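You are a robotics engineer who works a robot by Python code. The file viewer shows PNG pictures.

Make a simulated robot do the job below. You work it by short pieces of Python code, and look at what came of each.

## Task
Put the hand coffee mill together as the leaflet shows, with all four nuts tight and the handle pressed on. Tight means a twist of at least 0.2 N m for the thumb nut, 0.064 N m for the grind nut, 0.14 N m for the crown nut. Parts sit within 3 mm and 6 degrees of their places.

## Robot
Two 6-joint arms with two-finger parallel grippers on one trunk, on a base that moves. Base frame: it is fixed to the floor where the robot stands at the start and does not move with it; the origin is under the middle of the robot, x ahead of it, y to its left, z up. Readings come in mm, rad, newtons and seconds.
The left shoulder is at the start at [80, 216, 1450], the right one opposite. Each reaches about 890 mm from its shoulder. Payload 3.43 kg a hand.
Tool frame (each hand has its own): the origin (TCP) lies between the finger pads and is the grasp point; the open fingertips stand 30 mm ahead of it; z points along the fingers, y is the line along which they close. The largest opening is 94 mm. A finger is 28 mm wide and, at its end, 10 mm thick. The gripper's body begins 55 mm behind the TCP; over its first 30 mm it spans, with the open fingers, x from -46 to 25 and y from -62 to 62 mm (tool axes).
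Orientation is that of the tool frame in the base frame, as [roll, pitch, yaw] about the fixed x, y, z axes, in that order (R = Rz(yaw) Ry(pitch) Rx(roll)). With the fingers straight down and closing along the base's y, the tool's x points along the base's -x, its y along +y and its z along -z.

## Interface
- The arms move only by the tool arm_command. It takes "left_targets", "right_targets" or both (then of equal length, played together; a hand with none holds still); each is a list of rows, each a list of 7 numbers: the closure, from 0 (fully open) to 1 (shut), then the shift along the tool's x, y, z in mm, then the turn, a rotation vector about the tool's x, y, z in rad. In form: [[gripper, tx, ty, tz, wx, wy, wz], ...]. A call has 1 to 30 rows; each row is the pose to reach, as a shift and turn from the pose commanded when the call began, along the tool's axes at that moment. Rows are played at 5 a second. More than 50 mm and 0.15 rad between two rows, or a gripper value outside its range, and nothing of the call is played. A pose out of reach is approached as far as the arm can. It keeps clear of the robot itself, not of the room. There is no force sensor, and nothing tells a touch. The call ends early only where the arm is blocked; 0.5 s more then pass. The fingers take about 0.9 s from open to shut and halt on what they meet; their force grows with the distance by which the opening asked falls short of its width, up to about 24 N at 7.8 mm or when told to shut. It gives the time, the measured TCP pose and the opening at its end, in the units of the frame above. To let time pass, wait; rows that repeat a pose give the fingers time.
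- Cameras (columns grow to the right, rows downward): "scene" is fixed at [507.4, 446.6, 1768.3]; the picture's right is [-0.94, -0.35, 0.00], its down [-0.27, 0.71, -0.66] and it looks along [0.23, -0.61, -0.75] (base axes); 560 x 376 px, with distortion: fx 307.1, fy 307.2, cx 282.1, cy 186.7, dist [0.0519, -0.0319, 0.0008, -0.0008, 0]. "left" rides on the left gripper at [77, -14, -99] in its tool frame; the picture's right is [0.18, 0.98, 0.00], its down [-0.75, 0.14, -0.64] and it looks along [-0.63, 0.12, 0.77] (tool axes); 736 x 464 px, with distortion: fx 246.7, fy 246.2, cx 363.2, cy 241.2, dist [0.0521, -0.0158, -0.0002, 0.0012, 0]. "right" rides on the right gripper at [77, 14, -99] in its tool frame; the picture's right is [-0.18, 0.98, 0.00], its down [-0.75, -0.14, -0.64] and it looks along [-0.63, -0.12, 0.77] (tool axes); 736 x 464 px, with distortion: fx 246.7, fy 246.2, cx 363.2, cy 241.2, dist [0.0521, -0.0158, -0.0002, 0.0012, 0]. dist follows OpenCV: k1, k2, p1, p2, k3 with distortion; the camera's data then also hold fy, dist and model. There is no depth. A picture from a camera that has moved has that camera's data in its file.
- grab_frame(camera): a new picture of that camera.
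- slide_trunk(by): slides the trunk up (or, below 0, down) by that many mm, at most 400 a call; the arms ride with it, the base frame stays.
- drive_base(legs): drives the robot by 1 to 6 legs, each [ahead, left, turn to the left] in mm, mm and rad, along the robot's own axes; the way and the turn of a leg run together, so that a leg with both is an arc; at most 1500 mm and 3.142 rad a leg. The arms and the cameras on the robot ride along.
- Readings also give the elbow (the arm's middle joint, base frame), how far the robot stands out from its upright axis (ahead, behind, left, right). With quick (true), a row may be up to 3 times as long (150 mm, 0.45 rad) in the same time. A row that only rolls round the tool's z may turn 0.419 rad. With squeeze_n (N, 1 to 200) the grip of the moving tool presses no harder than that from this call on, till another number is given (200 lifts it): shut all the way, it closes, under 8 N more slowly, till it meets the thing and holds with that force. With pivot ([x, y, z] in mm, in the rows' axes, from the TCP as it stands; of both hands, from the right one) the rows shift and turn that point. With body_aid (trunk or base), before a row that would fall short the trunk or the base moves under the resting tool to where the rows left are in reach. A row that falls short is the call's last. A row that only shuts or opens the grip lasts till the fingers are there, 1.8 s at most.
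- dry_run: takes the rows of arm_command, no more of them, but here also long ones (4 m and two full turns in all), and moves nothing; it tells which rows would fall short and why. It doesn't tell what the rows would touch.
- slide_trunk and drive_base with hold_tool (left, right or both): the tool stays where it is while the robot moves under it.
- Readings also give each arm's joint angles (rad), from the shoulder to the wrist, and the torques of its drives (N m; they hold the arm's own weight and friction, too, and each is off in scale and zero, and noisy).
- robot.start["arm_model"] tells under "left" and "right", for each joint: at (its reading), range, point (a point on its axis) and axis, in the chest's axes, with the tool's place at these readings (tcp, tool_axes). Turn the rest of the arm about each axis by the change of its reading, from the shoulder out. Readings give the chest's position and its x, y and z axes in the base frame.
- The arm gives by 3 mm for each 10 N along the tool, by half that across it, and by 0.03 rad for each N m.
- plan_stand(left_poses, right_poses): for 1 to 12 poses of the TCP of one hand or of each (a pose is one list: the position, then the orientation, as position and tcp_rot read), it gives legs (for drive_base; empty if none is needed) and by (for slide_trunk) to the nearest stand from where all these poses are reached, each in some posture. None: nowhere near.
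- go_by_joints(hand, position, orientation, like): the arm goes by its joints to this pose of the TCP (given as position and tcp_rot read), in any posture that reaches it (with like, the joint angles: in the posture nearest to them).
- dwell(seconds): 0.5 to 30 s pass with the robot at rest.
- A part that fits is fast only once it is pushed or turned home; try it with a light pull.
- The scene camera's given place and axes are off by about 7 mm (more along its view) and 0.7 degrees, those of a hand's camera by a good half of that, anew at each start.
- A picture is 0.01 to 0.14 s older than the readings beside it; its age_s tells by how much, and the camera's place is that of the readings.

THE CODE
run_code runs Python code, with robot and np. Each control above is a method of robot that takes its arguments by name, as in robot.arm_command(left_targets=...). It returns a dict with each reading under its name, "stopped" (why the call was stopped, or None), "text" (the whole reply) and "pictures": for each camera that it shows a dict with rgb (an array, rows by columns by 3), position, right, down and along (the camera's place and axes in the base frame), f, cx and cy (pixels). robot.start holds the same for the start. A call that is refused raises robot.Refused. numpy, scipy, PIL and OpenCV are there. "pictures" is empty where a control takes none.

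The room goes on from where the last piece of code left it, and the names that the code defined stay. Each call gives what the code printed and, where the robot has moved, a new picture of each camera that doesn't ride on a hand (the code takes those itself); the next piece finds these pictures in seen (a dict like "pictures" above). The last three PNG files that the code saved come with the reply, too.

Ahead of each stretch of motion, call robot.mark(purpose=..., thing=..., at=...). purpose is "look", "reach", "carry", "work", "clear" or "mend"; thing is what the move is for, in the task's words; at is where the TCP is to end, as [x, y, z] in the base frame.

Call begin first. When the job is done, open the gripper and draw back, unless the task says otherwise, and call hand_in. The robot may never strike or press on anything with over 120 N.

Request:
begin()

```text
The code runs in /workdir/runs/start0.
time: 0.0
left_position: [522.3, 99.7, 998.8]
left_tcp_rot: [-3.139, -0.001, 3.141]
left_width: 93.8
left_joint angles: [-0.257, 0.321, 0.0, 1.642, 0.0, -1.963, 0.257]
left_joint torques: [1.89, 12.68, -0.37, 8.8, 0.14, 0.01, -0.1]
left_elbow: [223.6, 179.2, 1117.1]
right_position: [480.9, -373.8, 1000.9]
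right_tcp_rot: [-3.14, 0.002, 3.141]
right_width: 93.8
right_joint angles: [0.375, 0.253, 0.0, 1.742, 0.0, -1.995, -0.375]
right_joint torques: [-0.42, 14.2, -0.2, 6.75, 0.08, -0.02, -0.04]
right_elbow: [198.4, -260.6, 1107.7]
trunk travel left (down, up): [-781.0, 59.0]
robot x, y, heading: [-1.5, -0.9, -0.0]
stands out: [570.0, 332.0, 304.0, 436.0]
chest position: [-0.7, -0.9, 1449.4]
chest axes: [[1.0, 0.0, -0.0002], [0.0, 1.0, 0.0001], [0.0002, -0.0001, 1.0]]
at 0 s; pictures: scene
```

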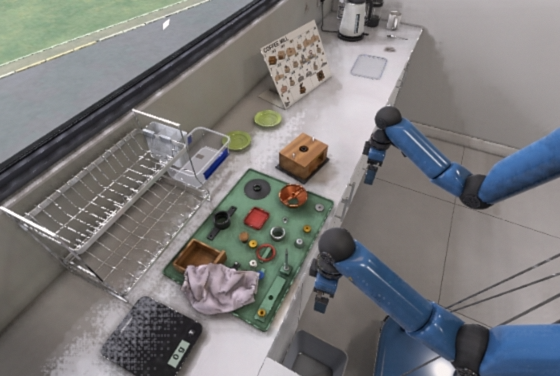

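```python
from PIL import Image
import cv2, json
print(robot.start.keys())
print(json.dumps(robot.start['arm_model'], default=str))
def grab(c):
    r=robot.grab_frame(camera=c)
    return r['pictures'][c]
P={}
for c in ['scene','left','right']:
    P[c]=grab(c)
    print(c,{k:v for k,v in P[c].items() if k!='rgb'})
def save(p,name,box=None,s=2):
    im=Image.fromarray(p['rgb'] if isinstance(p,dict) else p)
    if box: im=im.crop(box)
    im=im.resize((int(im.width*s),int(im.height*s)),Image.LANCZOS)
    im.save(name)
save(P['scene'],'s.png',s=3)
save(P['left'],'l.png')
save(P['right'],'r.png')
```

```text
dict_keys(['stopped', 'text', 'time', 'left_position', 'left_tcp_rot', 'left_width', 'left_joint angles', 'left_joint torques', 'left_elbow', 'right_position', 'right_tcp_rot', 'right_width', 'right_joint angles', 'right_joint torques', 'right_elbow', 'trunk travel left (down, up)', 'robot x, y, heading', 'stands out', 'chest position', 'chest axes', 'pictures', 'arm_model'])
{"left": {"at": [-0.25587, 0.32114, 0.0, 1.64288, 0.0, -1.96402, 0.25587], "range": [[-1.8675, 1.8675], [-1.15192, 2.16421], [0.0, 0.0], [0.03491, 2.56563], [-2.86234, 2.86234], [-2.00713, 2.00713], [-3.00197, 3.00197]], "point": [[79.6, 215.7, 102.1], [79.7, 215.7, 0.2], [112.9, 207.0, -103.0], [224.4, 177.9, -332.0], [328.9, 150.5, -327.2], [521.8, 100.0, -244.4], [521.9, 100.0, -314.4]], "axis": [[-0.0002, 0.0001, 1.0], [-0.2531, -0.9674, 0.0], [0.0, 0.0, 0.0], [-0.2531, -0.9674, 0.0], [-0.8935, 0.2338, -0.3834], [-0.2531, -0.9674, 0.0], [-0.0003, 0.0, 1.0]], "slides": [false, false, false, false, false, false, false], "tcp": [521.9, 100.0, -449.4], "tool_axes": [[-1.0, 0.0, -0.0003], [0.0, 1.0, 0.0], [0.0003, 0.0, -1.0]]}, "right": {"at": [0.37525, 0.2529, 0.0, 1.74184, -0.00017, -1.99474, -0.37525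], "range": [[-1.8675, 1.8675], [-1.15192, 2.16421], [0.0, 0.0], [0.03491, 2.56563], [-2.86234, 2.86234], [-2.00713, 2.00713], [-3.00197, 3.00197]], "point": [[79.6, -215.5, 102.1], [79.7, -215.5, 0.2], [105.0, -225.5, -105.0], [197.5, -261.9, -341.4], [297.8, -301.5, -333.3], [480.9, -373.6, -244.4], [480.9, -373.6, -314.4]], "axis": [[0.0002, -0.0001, -1.0], [-0.3665, -0.9304, 0.0], [0.0, 0.0, 0.0], [-0.3665, -0.9304, 0.0], [0.8479, -0.334, 0.4116], [-0.3665, -0.9304, 0.0001], [0.0003, -0.0002, -1.0]], "slides": [false, false, false, false, false, false, false], "tcp": [481.0, -373.6, -449.4], "tool_axes": [[-1.0, 0.0001, -0.0003], [0.0001, 1.0, -0.0002], [0.0003, -0.0002, -1.0]]}}
scene {'position': array([ 507.4,  446.6, 1768.3]), 'right': array([-0.9356, -0.353 ,  0.    ]), 'down': array([-0.2663,  0.7057, -0.6565]), 'along': array([ 0.2318, -0.6142, -0.7543]), 'f': 307.1, 'cx': 282.1, 'cy': 186.7, 'fy': 307.2, 'dist': array([ 0.0519, -0.0319,  0.0008, -0.0008,  0.    ]), 'model': 'radial', 'age_s': 0.094}
left {'position': array([ 445.3,   85.3, 1099.2]), 'right': array([-1.845e-01,  9.828e-01,  6.000e-04]), 'down': array([0.7528, 0.1409, 0.643 ]), 'along': array([ 0.6319,  0.1191, -0.7659]), 'f': 246.7, 'cx': 363.2, 'cy': 241.2, 'fy': 246.2, 'dist': array([ 0.0521, -0.0158, -0.0002,  0.0012,  0.    ]), 'model': 'radial', 'age_s': 0.032}
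right {'position': array([ 405.7, -357.9, 1099.2]), 'right': array([1.839e-01, 9.830e-01, 7.000e-04]), 'down': array([ 0.7538, -0.1415,  0.6417]), 'along': array([ 0.6309, -0.1175, -0.767 ]), 'f': 246.7, 'cx': 363.2, 'cy': 241.2, 'fy': 246.2, 'dist': array([ 0.0521, -0.0158, -0.0002,  0.0012,  0.    ]), 'model': 'radial', 'age_s': 0.027}
at 0 s; pictures: s.png, l.png, r.png
```

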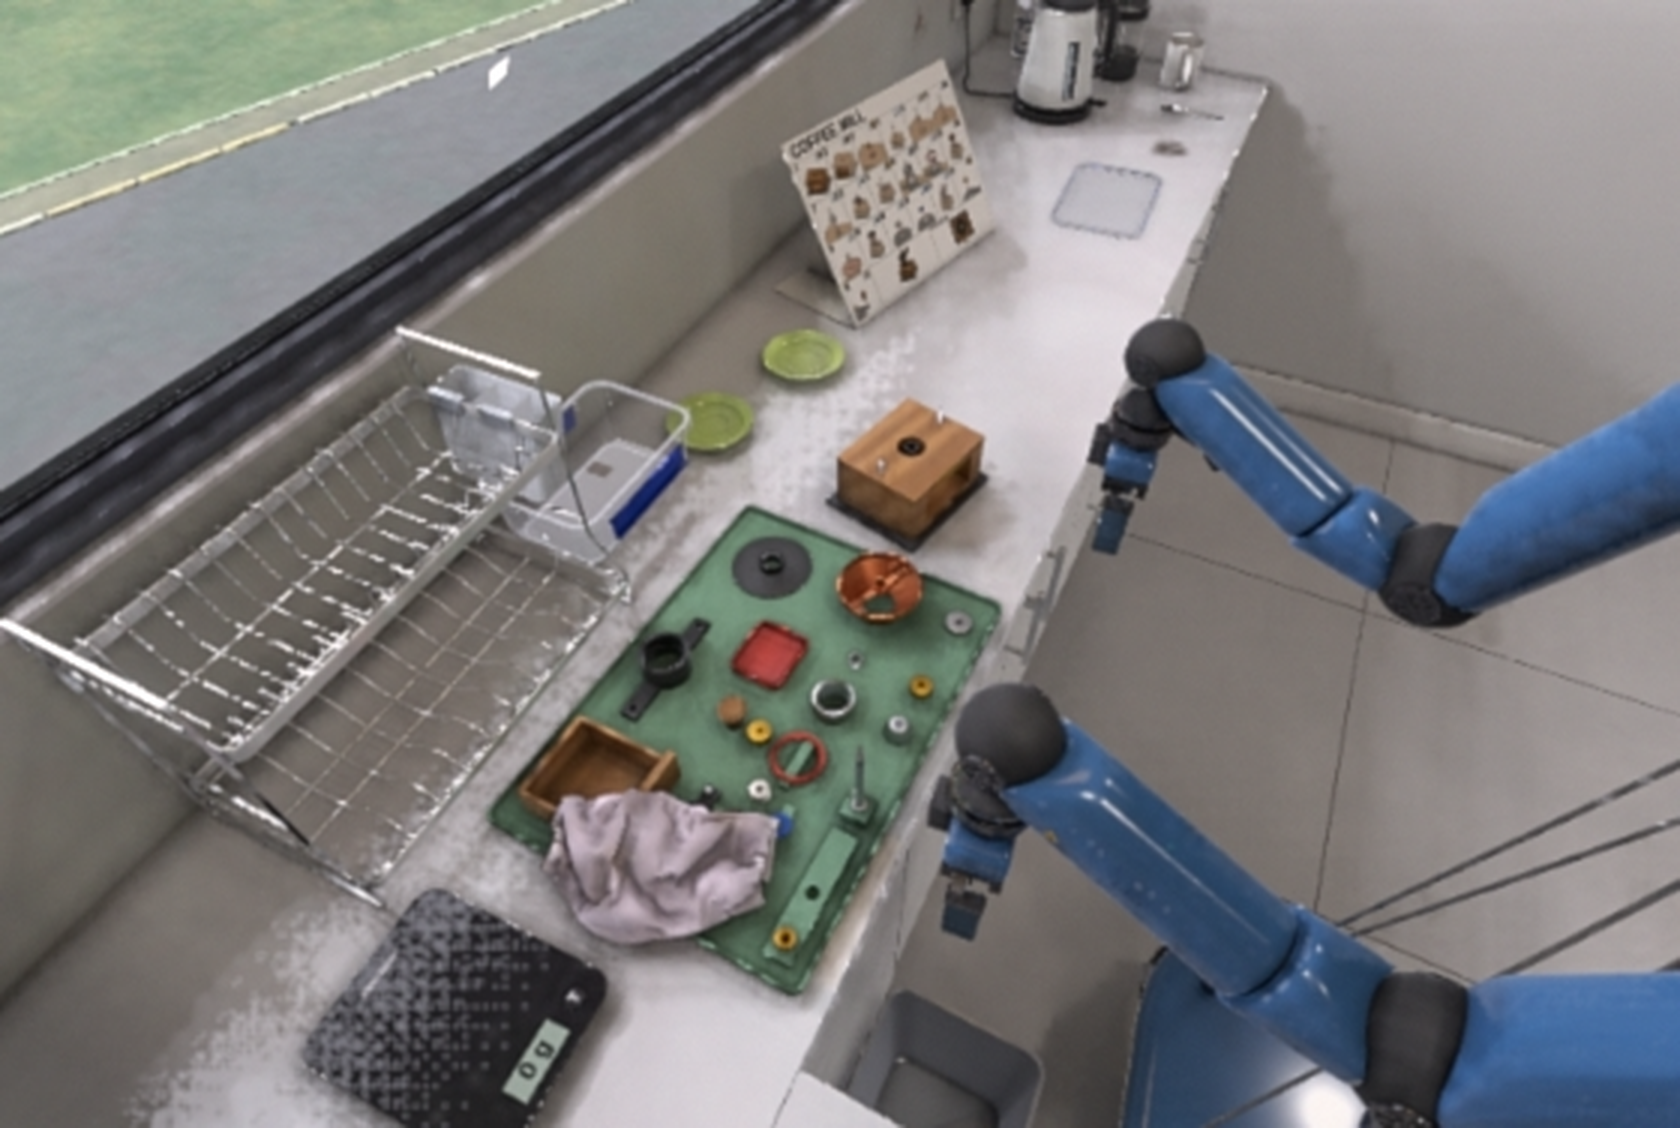

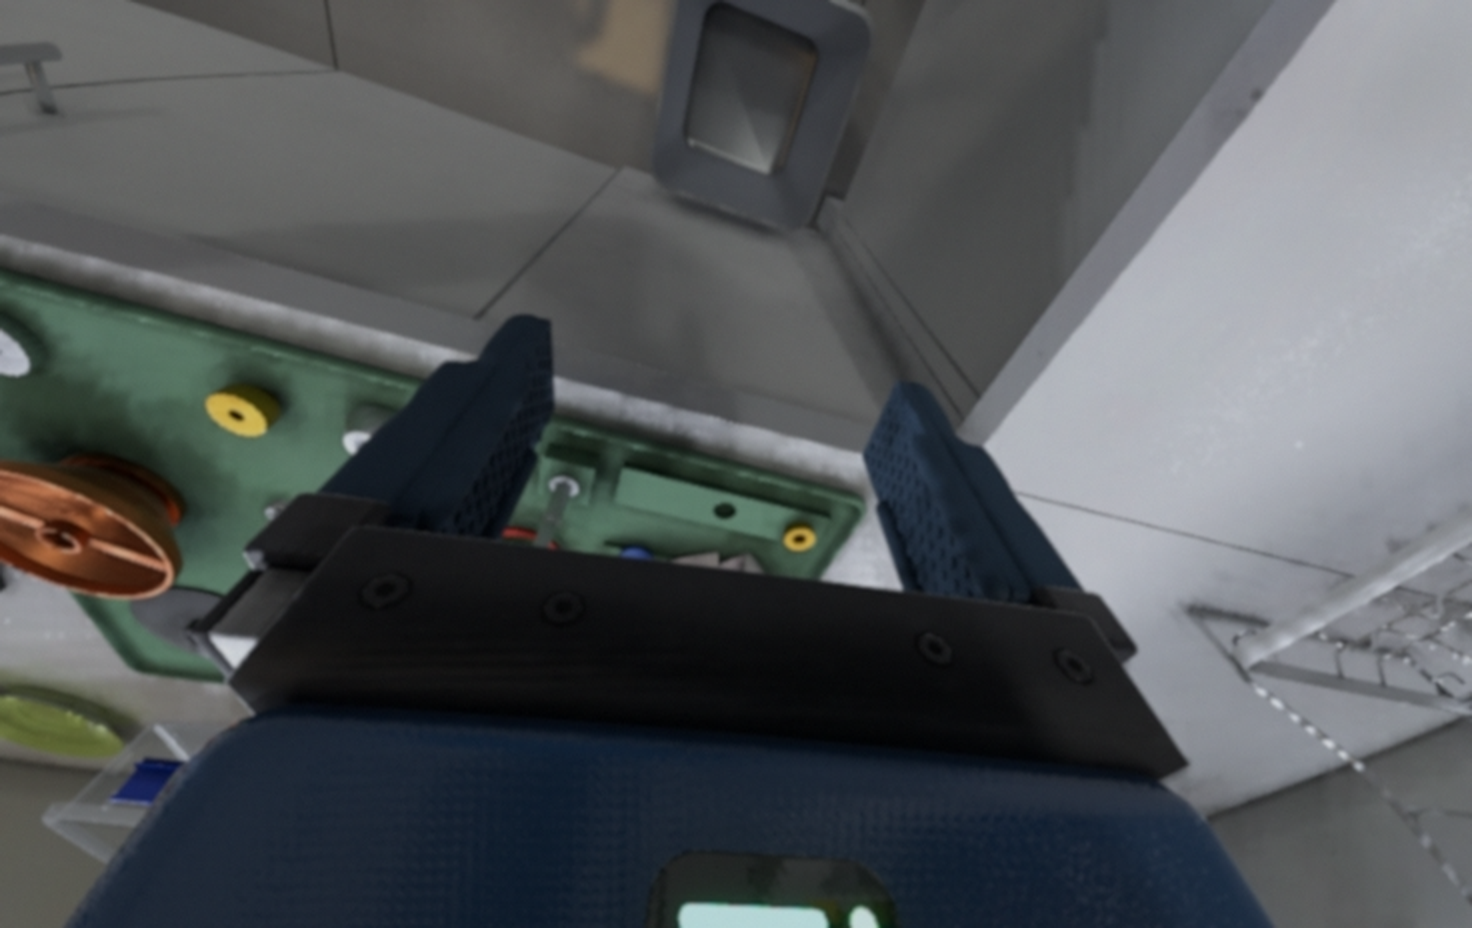

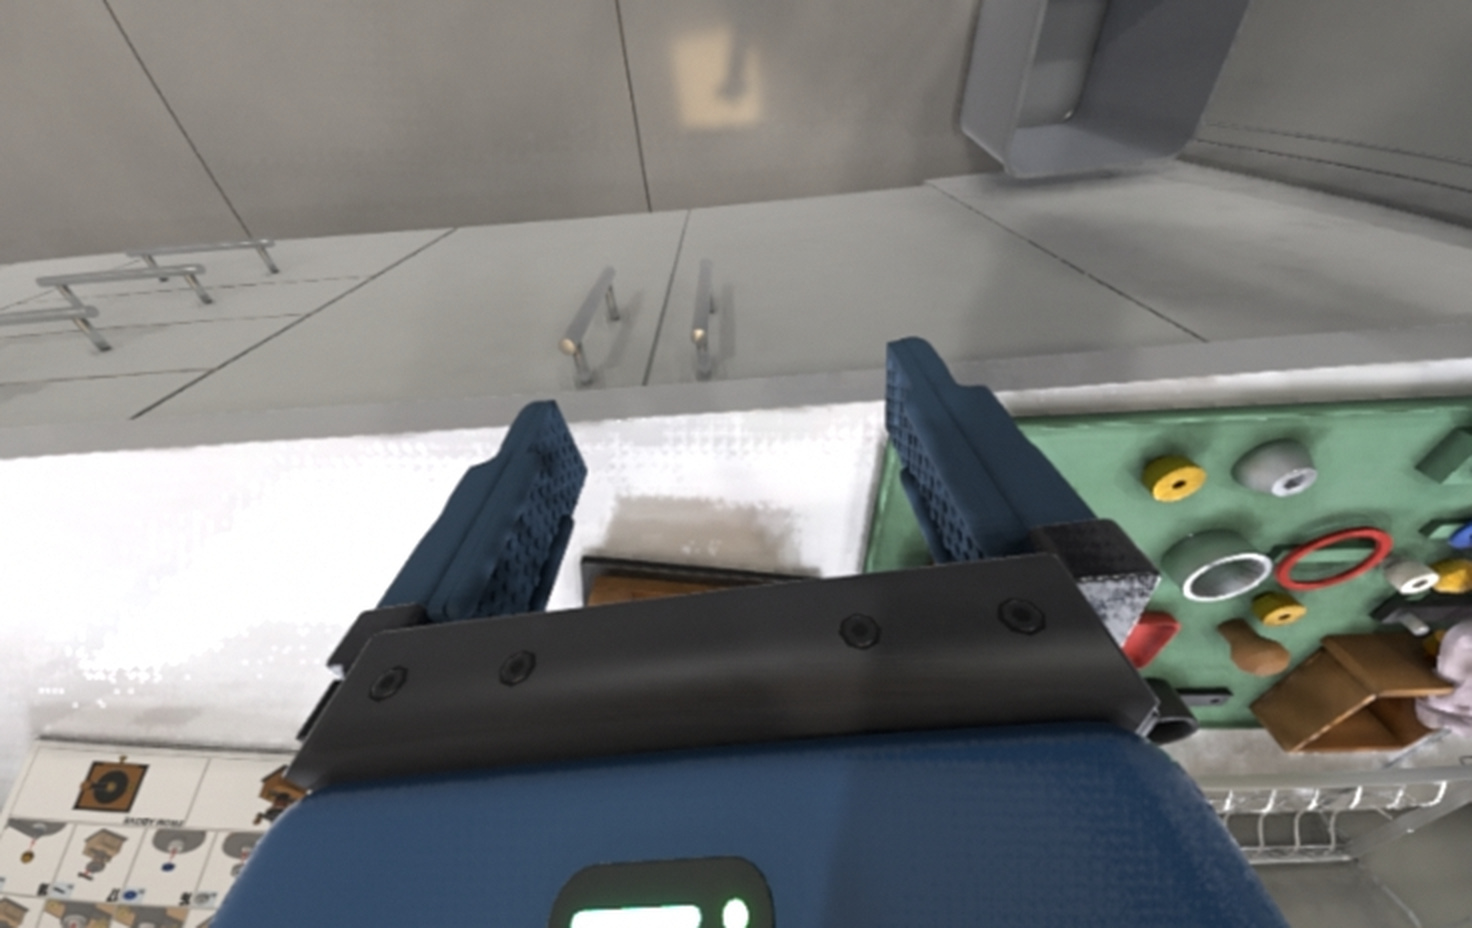

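```python
from scipy.spatial.transform import Rotation as Rot
np.set_printoptions(precision=2,suppress=True,linewidth=160)
def Kd(p): return np.array([[p['f'],0,p['cx']],[0,p['fy'],p['cy']],[0,0,1.]]),np.array(p['dist'],float)
def Rc(p):
    M=np.array([p['right'],p['down'],p['along']],float).T
    U,_,Vt=np.linalg.svd(M); return U@Vt
def ray(p,uv):
    K,d=Kd(p)
    n=cv2.undistortPointsIter(np.array([[uv]],float),K,d,None,None,(3,50,1e-9))[0,0]
    v=Rc(p)@np.array([n[0],n[1],1]); return np.array(p['position'],float),v/np.linalg.norm(v)
def onz(p,uv,z):
    o,v=ray(p,uv); return o+v*(z-o[2])/v[2]
def proj(p,X):
    K,d=Kd(p); X=np.atleast_2d(np.array(X,float))
    Y=(X-np.array(p['position']))@Rc(p)
    uv,_=cv2.projectPoints(Y,np.zeros(3),np.zeros(3),K,d); return uv[:,0].squeeze()
def tri(*obs):
    A=np.zeros((3,3));b=np.zeros(3);rs=[]
    for p,uv in obs:
        o,v=ray(p,uv);M=np.eye(3)-np.outer(v,v);A+=M;b+=M@o;rs.append((o,M))
    X=np.linalg.solve(A,b)
    return X,np.array([np.linalg.norm(M@(X-o)) for o,M in rs])
S,L,R_=P['scene'],P['left'],P['right']
print('yellow nut',tri((S,(921/3,685/3)),(L,(236/2,414/2)),(R_,(1179/2,483/2))))
print('yellow nut2',tri((S,(785/3,938/3)),(L,(799/2,538/2))))
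print('cone',tri((S,(898/3,723/3)),(R_,(1293/2,482/2))))
print('leaflet corner',tri((S,(997/3,228/3)),(R_,(38/2,742/2))))
for n,uv in dict(l_bl=(858,326),l_br=(997,228),mat1=(750,506),mat2=(1002,603),mat3=(797,997),mat4=(488,820),hb1=(913,550),hb2=(990,476),hb3=(826,500)).items():
    print(n,[onz(S,(uv[0]/3,uv[1]/3),z) for z in (850,900)])
```

```text
yellow nut (array([ 635.08, -137.19,  873.97]), array([2.72, 2.81, 3.26]))
yellow nut2 (array([671.09, 178.1 , 870.85]), array([1.42, 1.42]))
cone (array([645.23, -77.4 , 876.05]), array([2.35, 2.35]))
leaflet corner (array([  811.74, -1160.59,   865.52]), array([0.18, 0.18]))
l_bl [array([ 956.19, -798.99,  850.  ]), array([ 931.75, -731.17,  900.  ])]
l_br [array([  816.91, -1188.53,   850.  ]), array([  800.06, -1099.5 ,   900.  ])]
mat1 [array([ 950.15, -347.23,  850.  ]), array([ 926.04, -304.01,  900.  ])]
mat2 [array([ 579.34, -303.47,  850.  ]), array([ 575.43, -262.63,  900.  ])]
mat3 [array([642.54, 217.7 , 850.  ]), array([635.18, 230.16, 900.  ])]
mat4 [array([1014.17,  170.5 ,  850.  ]), array([986.57, 185.54, 900.  ])]
hb1 [array([ 712.63, -349.3 ,  850.  ]), array([ 701.45, -305.96,  900.  ])]
hb2 [array([ 653.24, -523.43,  850.  ]), array([ 645.29, -470.61,  900.  ])]
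hb3 [array([ 855.56, -395.52,  850.  ]), array([ 836.6 , -349.67,  900.  ])]
at 0 s; pictures: none, as the robot has not moved
```

```python
for n,uv in dict(far=(1268,83),inner=(803,1070),mid=(1030,590),mid2=(1165,310)).items():
    print(n,onz(S,(uv[0]/3,uv[1]/3),858))
print('edge L',[onz(L,(u/2,v/2),858) for u,v in [(20,238),(400,345),(760,432),(985,445),(1200,180)]])
print('edge R',[onz(R_,(u/2,v/2),858) for u,v in [(20,455),(400,430),(800,405),(1400,362)]])
print('base',[onz(S,(1150/3,955/3),z) for z in (200,300,400)])
bl=onz(S,(858/3,326/3),860);br=onz(S,(997/3,228/3),860)
e=(br-bl)/np.linalg.norm(br-bl);print(bl,br,np.linalg.norm(br-bl))
for b,uv in ((bl,(783,146)),(br,(943,60))):
    o,v=ray(S,(uv[0]/3,uv[1]/3)); t=((b-o)@e)/(v@e); X=o+v*t; print(X,X-b,np.linalg.norm(X-b))
save(S,'s.png',box=(245,10,345,115),s=10)
save(S,'s2.png',box=(155,120,345,340),s=6)
save(R_,'r.png',box=(0,350,180,464),s=6)
```

```text
far [  389.4  -2013.22   858.  ]
inner [613.49 272.39 858.  ]
mid [ 550.73 -330.05  858.  ]
mid2 [  479.39 -1012.65   858.  ]
edge L [array([ 563.58, -208.57,  858.  ]), array([585.05, -57.35, 858.  ]), array([602.61, 135.05, 858.  ]), array([587.67, 267.93, 858.  ]), array([449.25, 283.47, 858.  ])]
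edge R [array([ 506.99, -799.1 ,  858.  ]), array([ 530.73, -572.35,  858.  ]), array([ 555.87, -343.76,  858.  ]), array([588.62, -42.78, 858.  ])]
base [array([ 225.16, -207.92,  200.  ]), array([ 243.16, -166.19,  300.  ]), array([ 261.15, -124.45,  400.  ])]
[ 951.3  -785.42  860.  ] [  813.54 -1170.73   860.  ] 409.1898654143368
[1094.66 -836.68 1113.38] [143.36 -51.26 253.38] 295.6050505329234
[  956.91 -1221.99  1116.86] [143.37 -51.26 256.86] 298.5974252741876
at 0 s; pictures: s.png, s2.png, r.png
```

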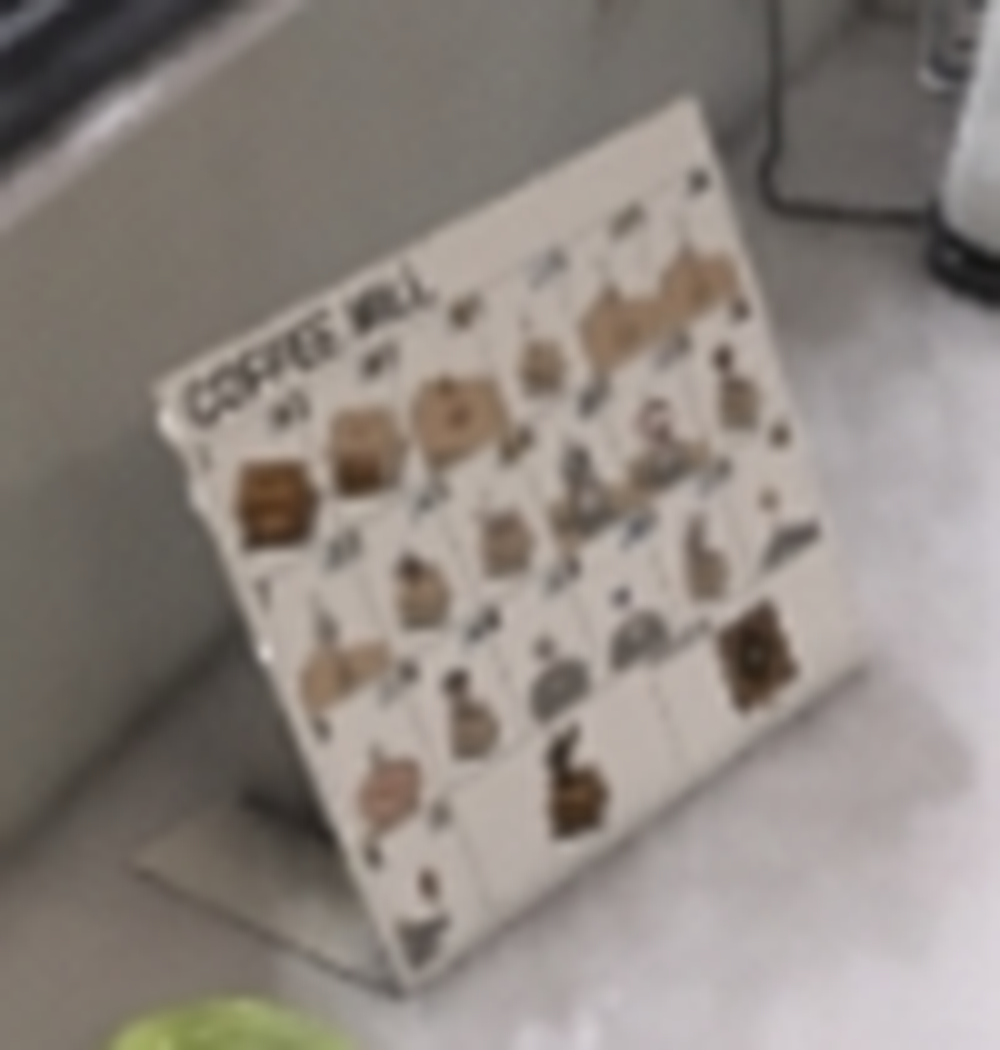

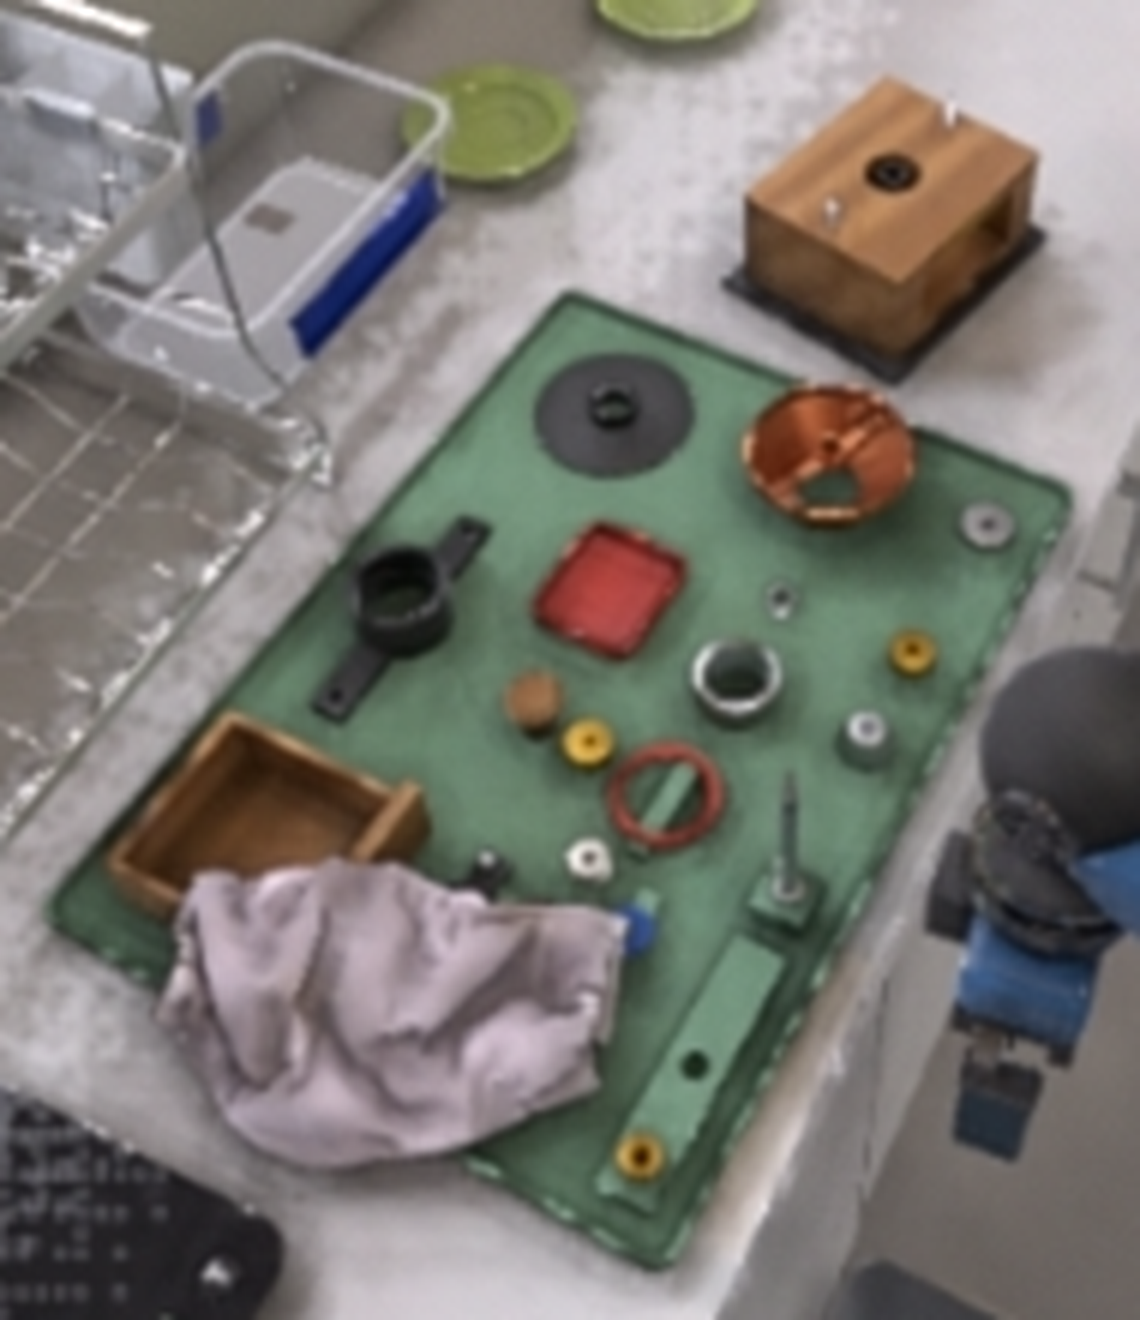

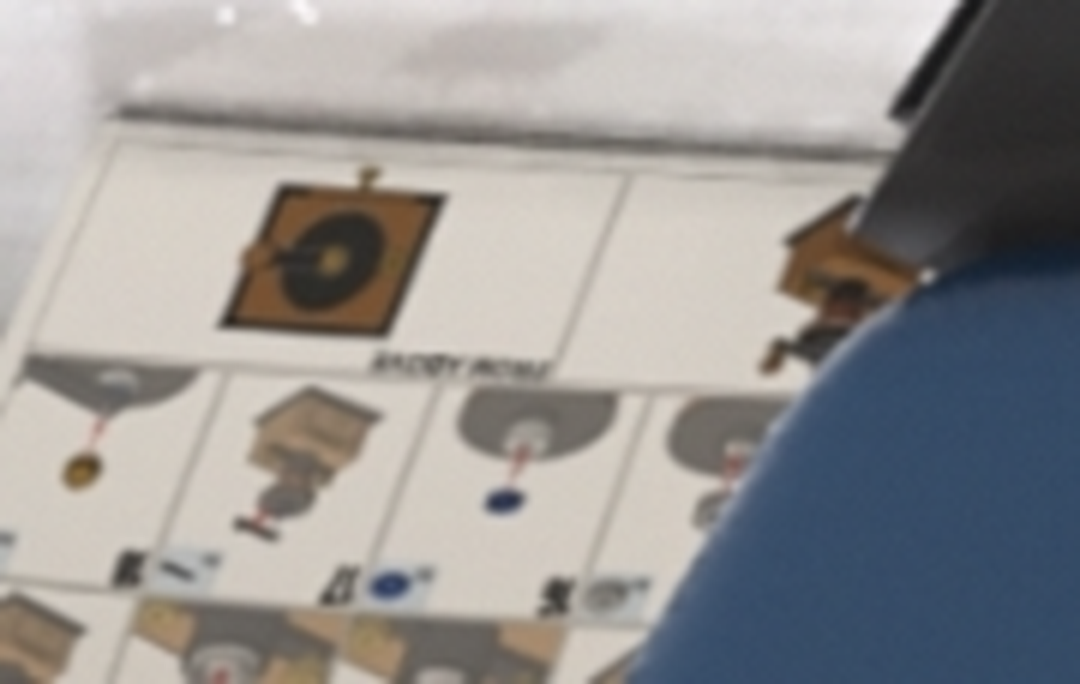

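```python
import pickle,os
from scipy.optimize import least_squares
AM=robot.start['arm_model']
ST=dict(robot.start)
def upd(r):
    for k,v in r.items():
        if k not in('pictures','text'): ST[k]=v
    return r
def T_(p,R): 
    T=np.eye(4);T[:3,:3]=R;T[:3,3]=p;return T
def meas(h): return T_(ST[h+'_position'],Rot.from_euler('xyz',ST[h+'_tcp_rot']).as_matrix())
def chest(): return T_(ST['chest position'],np.array(ST['chest axes']).T)
def fk(h,q):
    m=AM[h];T=np.eye(4)
    for i in range(7):
        a=np.array(m['axis'][i]);
        if np.linalg.norm(a)<.5: continue
        Rm=Rot.from_rotvec(a/np.linalg.norm(a)*(q[i]-m['at'][i])).as_matrix();p=np.array(m['point'][i])
        T=T@T_(p-Rm@p,Rm)
    return T@T_(m['tcp'],np.array(m['tool_axes']).T)
IDX=[0,1,3,4,5,6]
def ik(h,T,C=None,q0=None):
    C=chest() if C is None else C
    Tl=np.linalg.inv(C)@T
    q0=np.array(ST[h+'_joint angles'] if q0 is None else q0,float)
    rg=np.array(AM[h]['range'])[IDX]
    def f(x):
        q=np.zeros(7);q[IDX]=x;F=fk(h,q)
        return np.r_[F[:3,3]-Tl[:3,3],300*Rot.from_matrix(F[:3,:3].T@Tl[:3,:3]).as_rotvec()]
    s=least_squares(f,np.clip(q0[IDX],rg[:,0]+1e-3,rg[:,1]-1e-3),bounds=(rg[:,0],rg[:,1]))
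    q=np.zeros(7);q[IDX]=s.x;return q,np.linalg.norm(s.fun)
def Cst(x,y,hd,z=1449.4): return T_([x,y,z],Rot.from_euler('z',hd).as_matrix())
def Rdown(yaw=0,tilt=0):
    # yaw: heading of the tool's -x ; tilt: fingers swung forward (towards the heading)
    return Rot.from_euler('z',yaw).as_matrix()@Rot.from_euler('y',-tilt).as_matrix()@np.diag([-1.,1,-1])
def pose(p,yaw=0,tilt=0): return T_(p,Rdown(yaw,tilt))
CMD={h:meas(h) for h in('left','right')}
for h in CMD: 
    CMD[h]=chest()@fk(h,AM[h]['at']); print(CMD[h])
GR={'left':0.,'right':0.}
CAMP={'left':np.array([77,-14,-99.]),'right':np.array([77,14,-99.])}
LF_c=np.array([954,-1004,987.]);LF_n=np.array([-.808,.289,.513]);LF_u=np.array([.483,-.173,.858])
yawL=np.arctan2(-.3366,.9416)
def lookpose(h,cam,yaw,tilt):
    Rm=Rdown(yaw,tilt);return T_(cam-Rm@CAMP[h],Rm)
for st in [(150,-400,-.12),(170,-450,-.12),(170,-400,-.25)]:
  for s,tl in [(-90,.7),(-30,.9),(30,1.1)]:
    cam=LF_c+LF_n*230+LF_u*(s*.6-30)
    T=lookpose('right',cam,yawL,tl)
    q,e=ik('right',T,Cst(*st));print(st,cam,T[:3,3],q,round(e,1), 'tip gap',(T[:3,3]+30*T[:3,2]-LF_c)@LF_n)
for z in (1000,1050,1100,1150,1200):
    print(z,[ (d,round(ik('left',pose([80+d,216,z]),Cst(0,0,0))[1])) for d in (250,300,350,400,450,500,550,600,650,680)])
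for z in (860,900,950):
    print(z,[ (d,round(ik('left',pose([80+d,216,z]),Cst(0,0,0))[1])) for d in (250,300,350,400,450,500,550,600,650,680)])
```

```text
[[ -1.     0.     0.   521.11]
 [  0.     1.     0.    99.14]
 [ -0.     0.    -1.   999.91]
 [  0.     0.     0.     1.  ]]
[[  -1.      0.      0.    480.21]
 [   0.      1.     -0.   -374.46]
 [  -0.     -0.     -1.    999.87]
 [   0.      0.      0.      1.  ]]
(150, -400, -0.12) [ 727.59 -923.   1032.92] [ 838.39 -977.47 1006.8 ] [ 0.42  0.78  0.    0.73  0.18 -0.83 -0.27] 0.0 tip gap 82.88494467823567
(150, -400, -0.12) [ 744.98 -929.23 1063.81] [ 858.36 -984.63 1062.58] [ 0.43  0.74  0.    0.9   0.23 -0.76 -0.3 ] 0.0 tip gap 91.91972689152506
(150, -400, -0.12) [ 762.36 -935.45 1094.69] [ 873.62 -990.09 1118.41] [ 0.43  0.71  0.    1.01  0.3  -0.66 -0.34] 0.0 tip gap 106.45536557050147
(170, -450, -0.12) [ 727.59 -923.   1032.92] [ 838.39 -977.47 1006.8 ] [ 0.37  0.6   0.    1.06  0.11 -0.97 -0.17] 0.0 tip gap 82.88494467823567
(170, -450, -0.12) [ 744.98 -929.23 1063.81] [ 858.36 -984.63 1062.58] [ 0.37  0.58  0.    1.18  0.15 -0.87 -0.19] 0.0 tip gap 91.91972689152506
(170, -450, -0.12) [ 762.36 -935.45 1094.69] [ 873.62 -990.09 1118.41] [ 0.37  0.57  0.    1.27  0.19 -0.75 -0.21] 0.0 tip gap 106.45536557050147
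(170, -400, -0.25) [ 727.59 -923.   1032.92] [ 838.39 -977.47 1006.8 ] [ 0.28  0.82  0.    0.66  0.17 -0.8  -0.26] 0.0 tip gap 82.88494467823567
(170, -400, -0.25) [ 744.98 -929.23 1063.81] [ 858.36 -984.63 1062.58] [ 0.28  0.76  0.    0.86  0.22 -0.74 -0.28] 0.0 tip gap 91.91972689152506
(170, -400, -0.25) [ 762.36 -935.45 1094.69] [ 873.62 -990.09 1118.41] [ 0.28  0.73  0.    0.97  0.29 -0.63 -0.32] 0.0 tip gap 106.45536557050147
1000 [(250, 10), (300, 13), (350, 11), (400, 4), (450, 0), (500, 0), (550, 0), (600, 0), (650, 9), (680, 33)]
1050 [(250, 44), (300, 48), (350, 47), (400, 40), (450, 27), (500, 8), (550, 0), (600, 0), (650, 0), (680, 20)]
1100 [(250, 77), (300, 82), (350, 81), (400, 75), (450, 62), (500, 42), (550, 15), (600, 0), (650, 0), (680, 10)]
1150 [(250, 112), (300, 116), (350, 116), (400, 109), (450, 96), (500, 75), (550, 46), (600, 9), (650, 0), (680, 2)]
1200 [(250, 151), (300, 150), (350, 150), (400, 143), (450, 129), (500, 107), (550, 75), (600, 33), (650, 0), (680, 0)]
860 [(250, 0), (300, 0), (350, 0), (400, 0), (450, 0), (500, 0), (550, 0), (600, 25), (650, 62), (680, 85)]
900 [(250, 0), (300, 0), (350, 0), (400, 0), (450, 0), (500, 0), (550, 0), (600, 7), (650, 45), (680, 68)]
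950 [(250, 0), (300, 0), (350, 0), (400, 0), (450, 0), (500, 0), (550, 0), (600, 0), (650, 25), (680, 49)]
at 0 s; pictures: none, as the robot has not moved
```

```python
LOG=[]
def interp(A,B,t):
    rv=Rot.from_matrix(A[:3,:3].T@B[:3,:3]).as_rotvec()
    return T_(A[:3,3]+(B[:3,3]-A[:3,3])*t,A[:3,:3]@Rot.from_rotvec(rv*t).as_matrix())
def dd(A,B): return np.linalg.norm(A[:3,3]-B[:3,3]),Rot.from_matrix(A[:3,:3].T@B[:3,:3]).magnitude()
def W(T,g=None,v=42,b=35,w=.135): return dict(T=T,g=g,v=v,b=b,w=w)
def plan(h,wps,n=None,T0=None,g0=None):
    wps=[w if isinstance(w,dict) else W(w) for w in wps]
    Ts=[CMD[h] if T0 is None else T0]+[w['T'] for w in wps]
    gs=[GR[h] if g0 is None else g0]
    for w in wps: gs.append(gs[-1] if w['g'] is None else w['g'])
    M=len(wps);Ls=[max(dd(Ts[i],Ts[i+1])[0],dd(Ts[i],Ts[i+1])[1]*100,1e-6) for i in range(M)]
    fa=[0]*M;fb=[0]*M
    for i in range(M-1):
        fb[i]=min(.5,wps[i]['b']/Ls[i]);fa[i+1]=min(.5,wps[i]['b']/Ls[i+1])
    D=[]
    for i in range(M):
        for t in np.linspace(fa[i],1-fb[i],30): D.append((interp(Ts[i],Ts[i+1],t),gs[i]+(gs[i+1]-gs[i])*t,i))
        if i<M-1 and fb[i]>0:
            A=interp(Ts[i],Ts[i+1],1-fb[i]);B=interp(Ts[i+1],Ts[i+2],fa[i+1])
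            ga=gs[i]+(gs[i+1]-gs[i])*(1-fb[i]);gb=gs[i+1]+(gs[i+2]-gs[i+1])*fa[i+1]
            for t in np.linspace(0,1,14)[1:-1]:
                D.append((interp(interp(A,Ts[i+1],t),interp(Ts[i+1],B,t),t),ga+(gb-ga)*t,i if t<.5 else i+1))
    c=[0]
    for a,b in zip(D[:-1],D[1:]):
        d,an=dd(a[0],b[0]);w=wps[b[2]]
        rv=Rot.from_matrix(a[0][:3,:3].T@b[0][:3,:3]).as_rotvec()
        c.append(c[-1]+max(d/w['v'],an/w['w'],1e-9))
    c=np.array(c);tot=c[-1]
    N=max(1,int(np.ceil(tot+(1.0 if tot>2 else 0)-1e-6)))
    if n: N=max(N,n)
    wt=np.ones(N)
    if N>=3 and N>=tot+1: wt[0]=wt[-1]=.5
    s=np.cumsum(wt)/wt.sum()*tot
    out=[]
    for x in s:
        j=min(max(np.searchsorted(c,x)-1,0),len(D)-2);t=np.clip((x-c[j])/(c[j+1]-c[j]),0,1)
        out.append((interp(D[j][0],D[j+1][0],t),D[j][1]+(D[j+1][1]-D[j][1])*t))
    out[-1]=(Ts[-1],gs[-1])
    return out
def rows_of(T0,seq):
    rows=[];prev=np.zeros(3)
    for T,g in seq:
        D=np.linalg.inv(T0)@T;rv=Rot.from_matrix(D[:3,:3]).as_rotvec()
        a=np.linalg.norm(rv)
        if np.linalg.norm(prev)>2 and a>1e-6:
            cand=[rv,rv*(a-2*np.pi)/a]
            rv=min(cand,key=lambda x:np.linalg.norm(x-prev))
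        prev=rv;rows.append([float(np.clip(g,0,1))]+[float(x) for x in D[:3,3]]+[float(x) for x in rv])
    return rows
def status(h):
    M=meas(h);C=CMD[h]
    return f"{h} p={M[:3,3]} dp={M[:3,3]-C[:3,3]} dr={Rot.from_matrix(M[:3,:3]@C[:3,:3].T).as_rotvec()*1000} w={ST[h+'_width']} q={np.array(ST[h+'_joint angles'])}"
def play(seqs,quiet=False,**kw):
    N=max(len(s) for s in seqs.values())
    seqs={h:s+[s[-1]]*(N-len(s)) for h,s in seqs.items()}
    for k in range(0,N,30):
        a={h+'_targets':rows_of(CMD[h],s[k:k+30]) for h,s in seqs.items()}
        r=upd(robot.arm_command(**a,**kw))
        for h,s in seqs.items(): CMD[h],GR[h]=s[k:k+30][-1]
        LOG.append(dict(st=dict((k,v) for k,v in ST.items() if k!='arm_model'),cmd={h:CMD[h].copy() for h in CMD}))
        if r['stopped']:
            print('STOPPED',r['stopped']);print(r['text'])
            raise RuntimeError('stopped')
    if not quiet:
        for h in seqs: print('t',ST['time'],status(h),'chest z',ST['chest position'][2])
    return r
def check(h,seq,C=None):
    q=ST[h+'_joint angles'];es=[]
    for T,g in seq:
        q,e=ik(h,T,C,q);es.append(e)
    return np.max(es),int(np.argmax(es)),q
def go(left=None,right=None,chk=True,quiet=False,**kw):
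    d={h:w for h,w in (('left',left),('right',right)) if w is not None}
    seqs={h:plan(h,w) for h,w in d.items()}
    N=max(len(s) for s in seqs.values())
    seqs={h:plan(h,w,N) for h,w in d.items()}
    if chk:
        for h,s in seqs.items():
            e,i,q=check(h,s)
            if e>3: raise RuntimeError(f'{h} unreachable by {e:.1f} at row {i} of {len(s)}: {s[i][0][:3,3]}')
    return play(seqs,quiet=quiet,**kw)
PICS={}
def snap(c,name):
    r=robot.grab_frame(camera=c);upd(r);p=dict(r['pictures'][c]);p['cam']=c
    p['st']={k:v for k,v in ST.items() if k!='arm_model'};p['cmd']={h:CMD[h].copy() for h in CMD}
    PICS[name]=p;pickle.dump(p,open(f'pic_{name}.pkl','wb'));return p
for c in P: 
    P[c]['cam']=c;P[c]['st']={k:v for k,v in ST.items() if k!='arm_model'};P[c]['cmd']={h:CMD[h].copy() for h in CMD};PICS[c[0]+'0']=P[c]
def baseT():
    x,y,hd=ST['robot x, y, heading'];return Cst(x,y,hd,0)
def carry_cmd(C0):
    D=chest()@np.linalg.inv(C0)
    for h in CMD: CMD[h]=D@CMD[h]
def drive(x,y,hd,**kw):
    B=baseT();d=np.linalg.inv(B)@np.array([x,y,0,1.]);th=hd-ST['robot x, y, heading'][2]
    v=d[:2]
    if abs(th)>1e-4:
        A=np.array([[np.sin(th),-(1-np.cos(th))],[1-np.cos(th),np.sin(th)]])/th;v=np.linalg.solve(A,v)
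    C0=chest();r=upd(robot.drive_base(legs=[[float(v[0]),float(v[1]),float(th)]],**kw));carry_cmd(C0)
    print('drive',r['stopped'],ST['robot x, y, heading'],ST['chest position'],ST['stands out']);return r
st1=(160,-420,-.12)
cam=LF_c+LF_n*215+LF_u*40
TR=lookpose('right',cam,yawL,1.0)
print(TR[:3,3],ik('right',TR,Cst(*st1)))
TR0=chest()@np.linalg.inv(Cst(*st1))@TR
TL0=pose([700,20,1120],0.0,.3)
print(TR0[:3,3],ik('left',TL0))
sl=plan('left',[pose([560,80,1060],0,.2),TL0]);sr=plan('right',[pose([560,-400,1070],-.08,.4),TR0])
print(len(sl),len(sr),check('left',sl),check('right',sr))
print(robot.dry_run(left_targets=rows_of(CMD['left'],sl))['text'])
print(robot.dry_run(right_targets=rows_of(CMD['right'],sr))['text'])
```

```text
[  912.51 -1004.01  1142.92] (array([ 0.39,  0.85,  0.  ,  0.88,  0.21, -0.75, -0.25]), np.float64(1.2947914966185946e-13))
[ 816.25 -490.6  1142.71] (array([-0.33,  0.8 ,  0.  ,  1.17, -0.1 , -1.69,  0.31]), np.float64(3.1274636841070225e-12))
7 11 (np.float64(1.2842103222757668e-11), 2, array([-0.33,  0.8 ,  0.  ,  1.17, -0.1 , -1.69,  0.31])) (np.float64(1.124607846642058e-12), 3, array([ 0.39,  0.85,  0.  ,  0.88,  0.21, -0.75, -0.25]))
every row is in reach
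every row is in reach
at 0 s; pictures: scene
```

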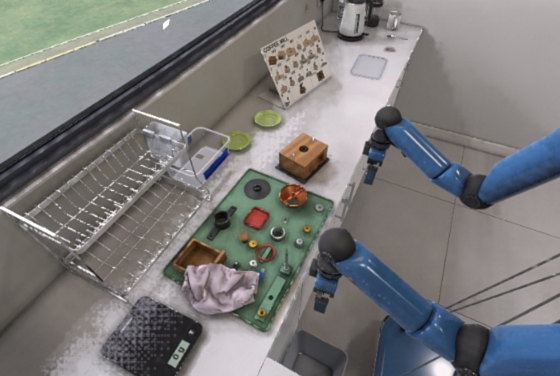

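```python
TL0=pose([700,20,1130],0.0,.25)
robot.mark(purpose='look',thing='leaflet and the parts on the mat',at=[float(x) for x in TR[:3,3]])
go(left=[pose([560,80,1060],0,.2),TL0],right=[pose([560,-400,1070],-.08,.4),TR0])
a=snap('left','l1');b=snap('right','r1')
save(a,'l.png');save(b,'r.png')
for h,p in (('left',a),('right',b)):
    print((np.linalg.inv(CMD[h])@np.r_[p['position'],1]),(np.linalg.inv(meas(h))@np.r_[p['position'],1]))
```

```text
t 2.9 left p=[ 699.2   20.7 1128.8] dp=[-0.8  0.7 -1.2] dr=[-2.51  2.   -0.05] w=93.8 q=[-0.33  0.84  0.    1.13 -0.08 -1.74  0.31] chest z 1449.4
t 2.9 right p=[ 814.9 -489.6 1143. ] dp=[-1.35  1.    0.29] dr=[0.25 2.8  1.23] w=93.8 q=[ 0.39  0.84  0.    0.9   0.21 -0.76 -0.25] chest z 1449.4
[ 76.63 -12.7  -99.24   1.  ] [  75.76  -13.6  -100.02    1.  ]
[ 78.22  16.5  -99.55   1.  ] [ 77.89  15.98 -97.87   1.  ]
at 3 s; pictures: scene, l.png, r.png
```

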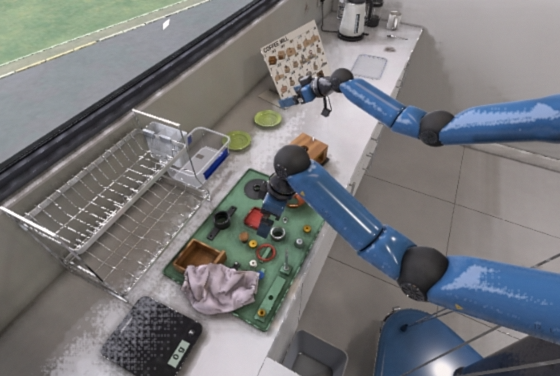

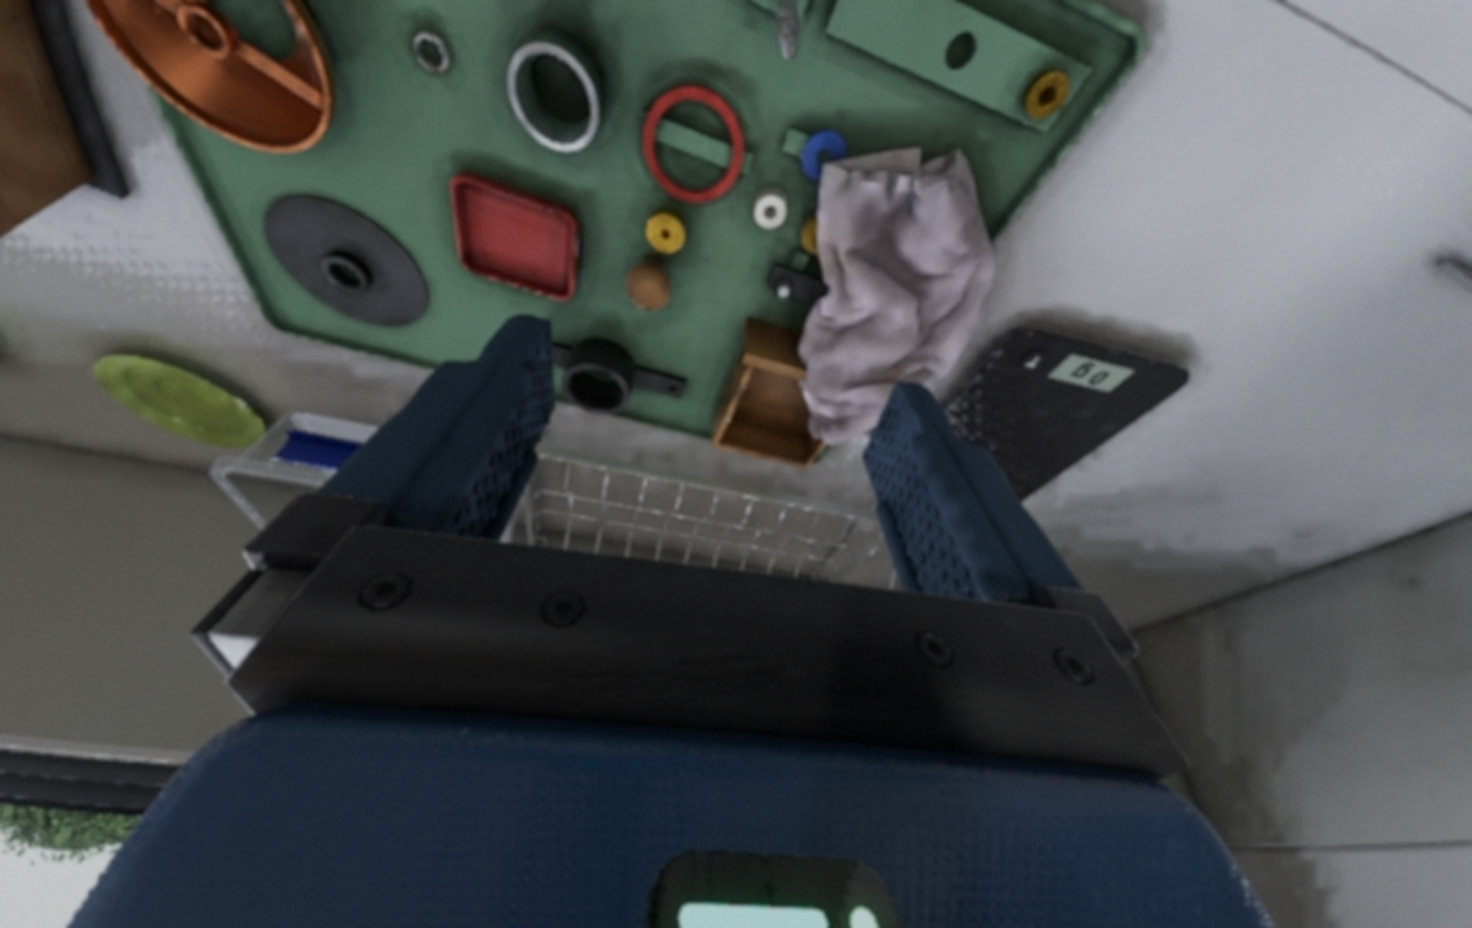

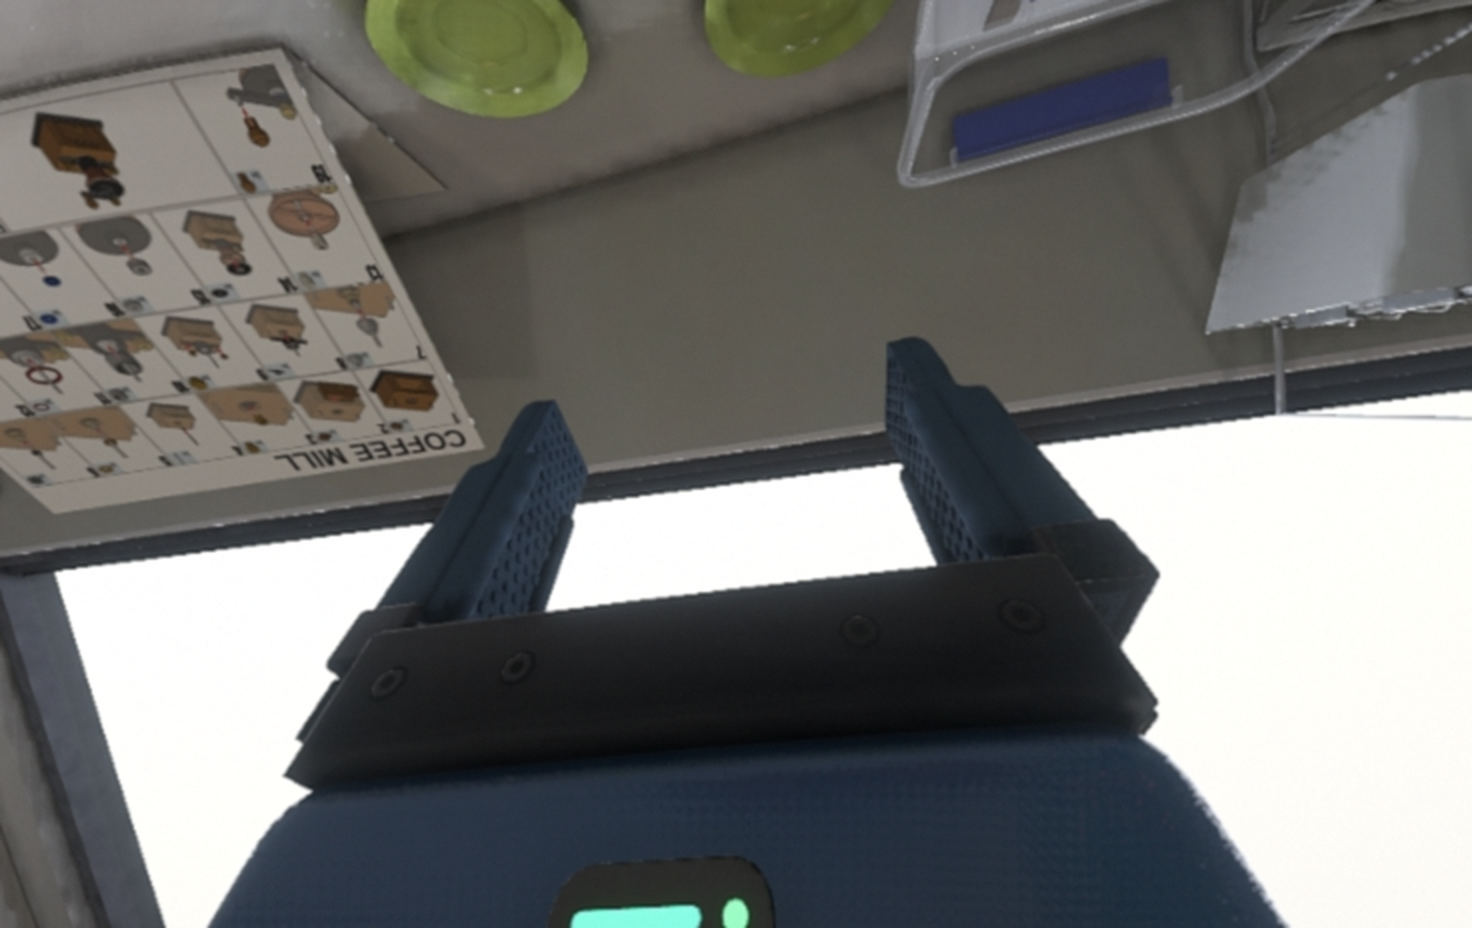

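```python
r=drive(*st1)
a=snap('left','l2');b=snap('right','r2')
for h in CMD: print(status(h))
save(a,'l.png');save(b,'r.png')
```

```text
drive None [153.2, -412.7, -0.126] [153.5, -419.8, 1449.4] [860.0, 395.0, 363.0, 553.0]
left p=[ 850.  -484.6 1128.8] dp=[-1.55  1.14 -0.66] dr=[-3.2   3.61  0.99] w=93.8 q=[-0.33  0.84  0.    1.13 -0.08 -1.74  0.31]
right p=[  901.3 -1006.1  1140.3] dp=[-2.34  0.72 -1.21] dr=[-1.12  2.26  0.61] w=93.8 q=[ 0.39  0.84  0.    0.9   0.21 -0.76 -0.25]
at 6 s; pictures: scene, l.png, r.png
```

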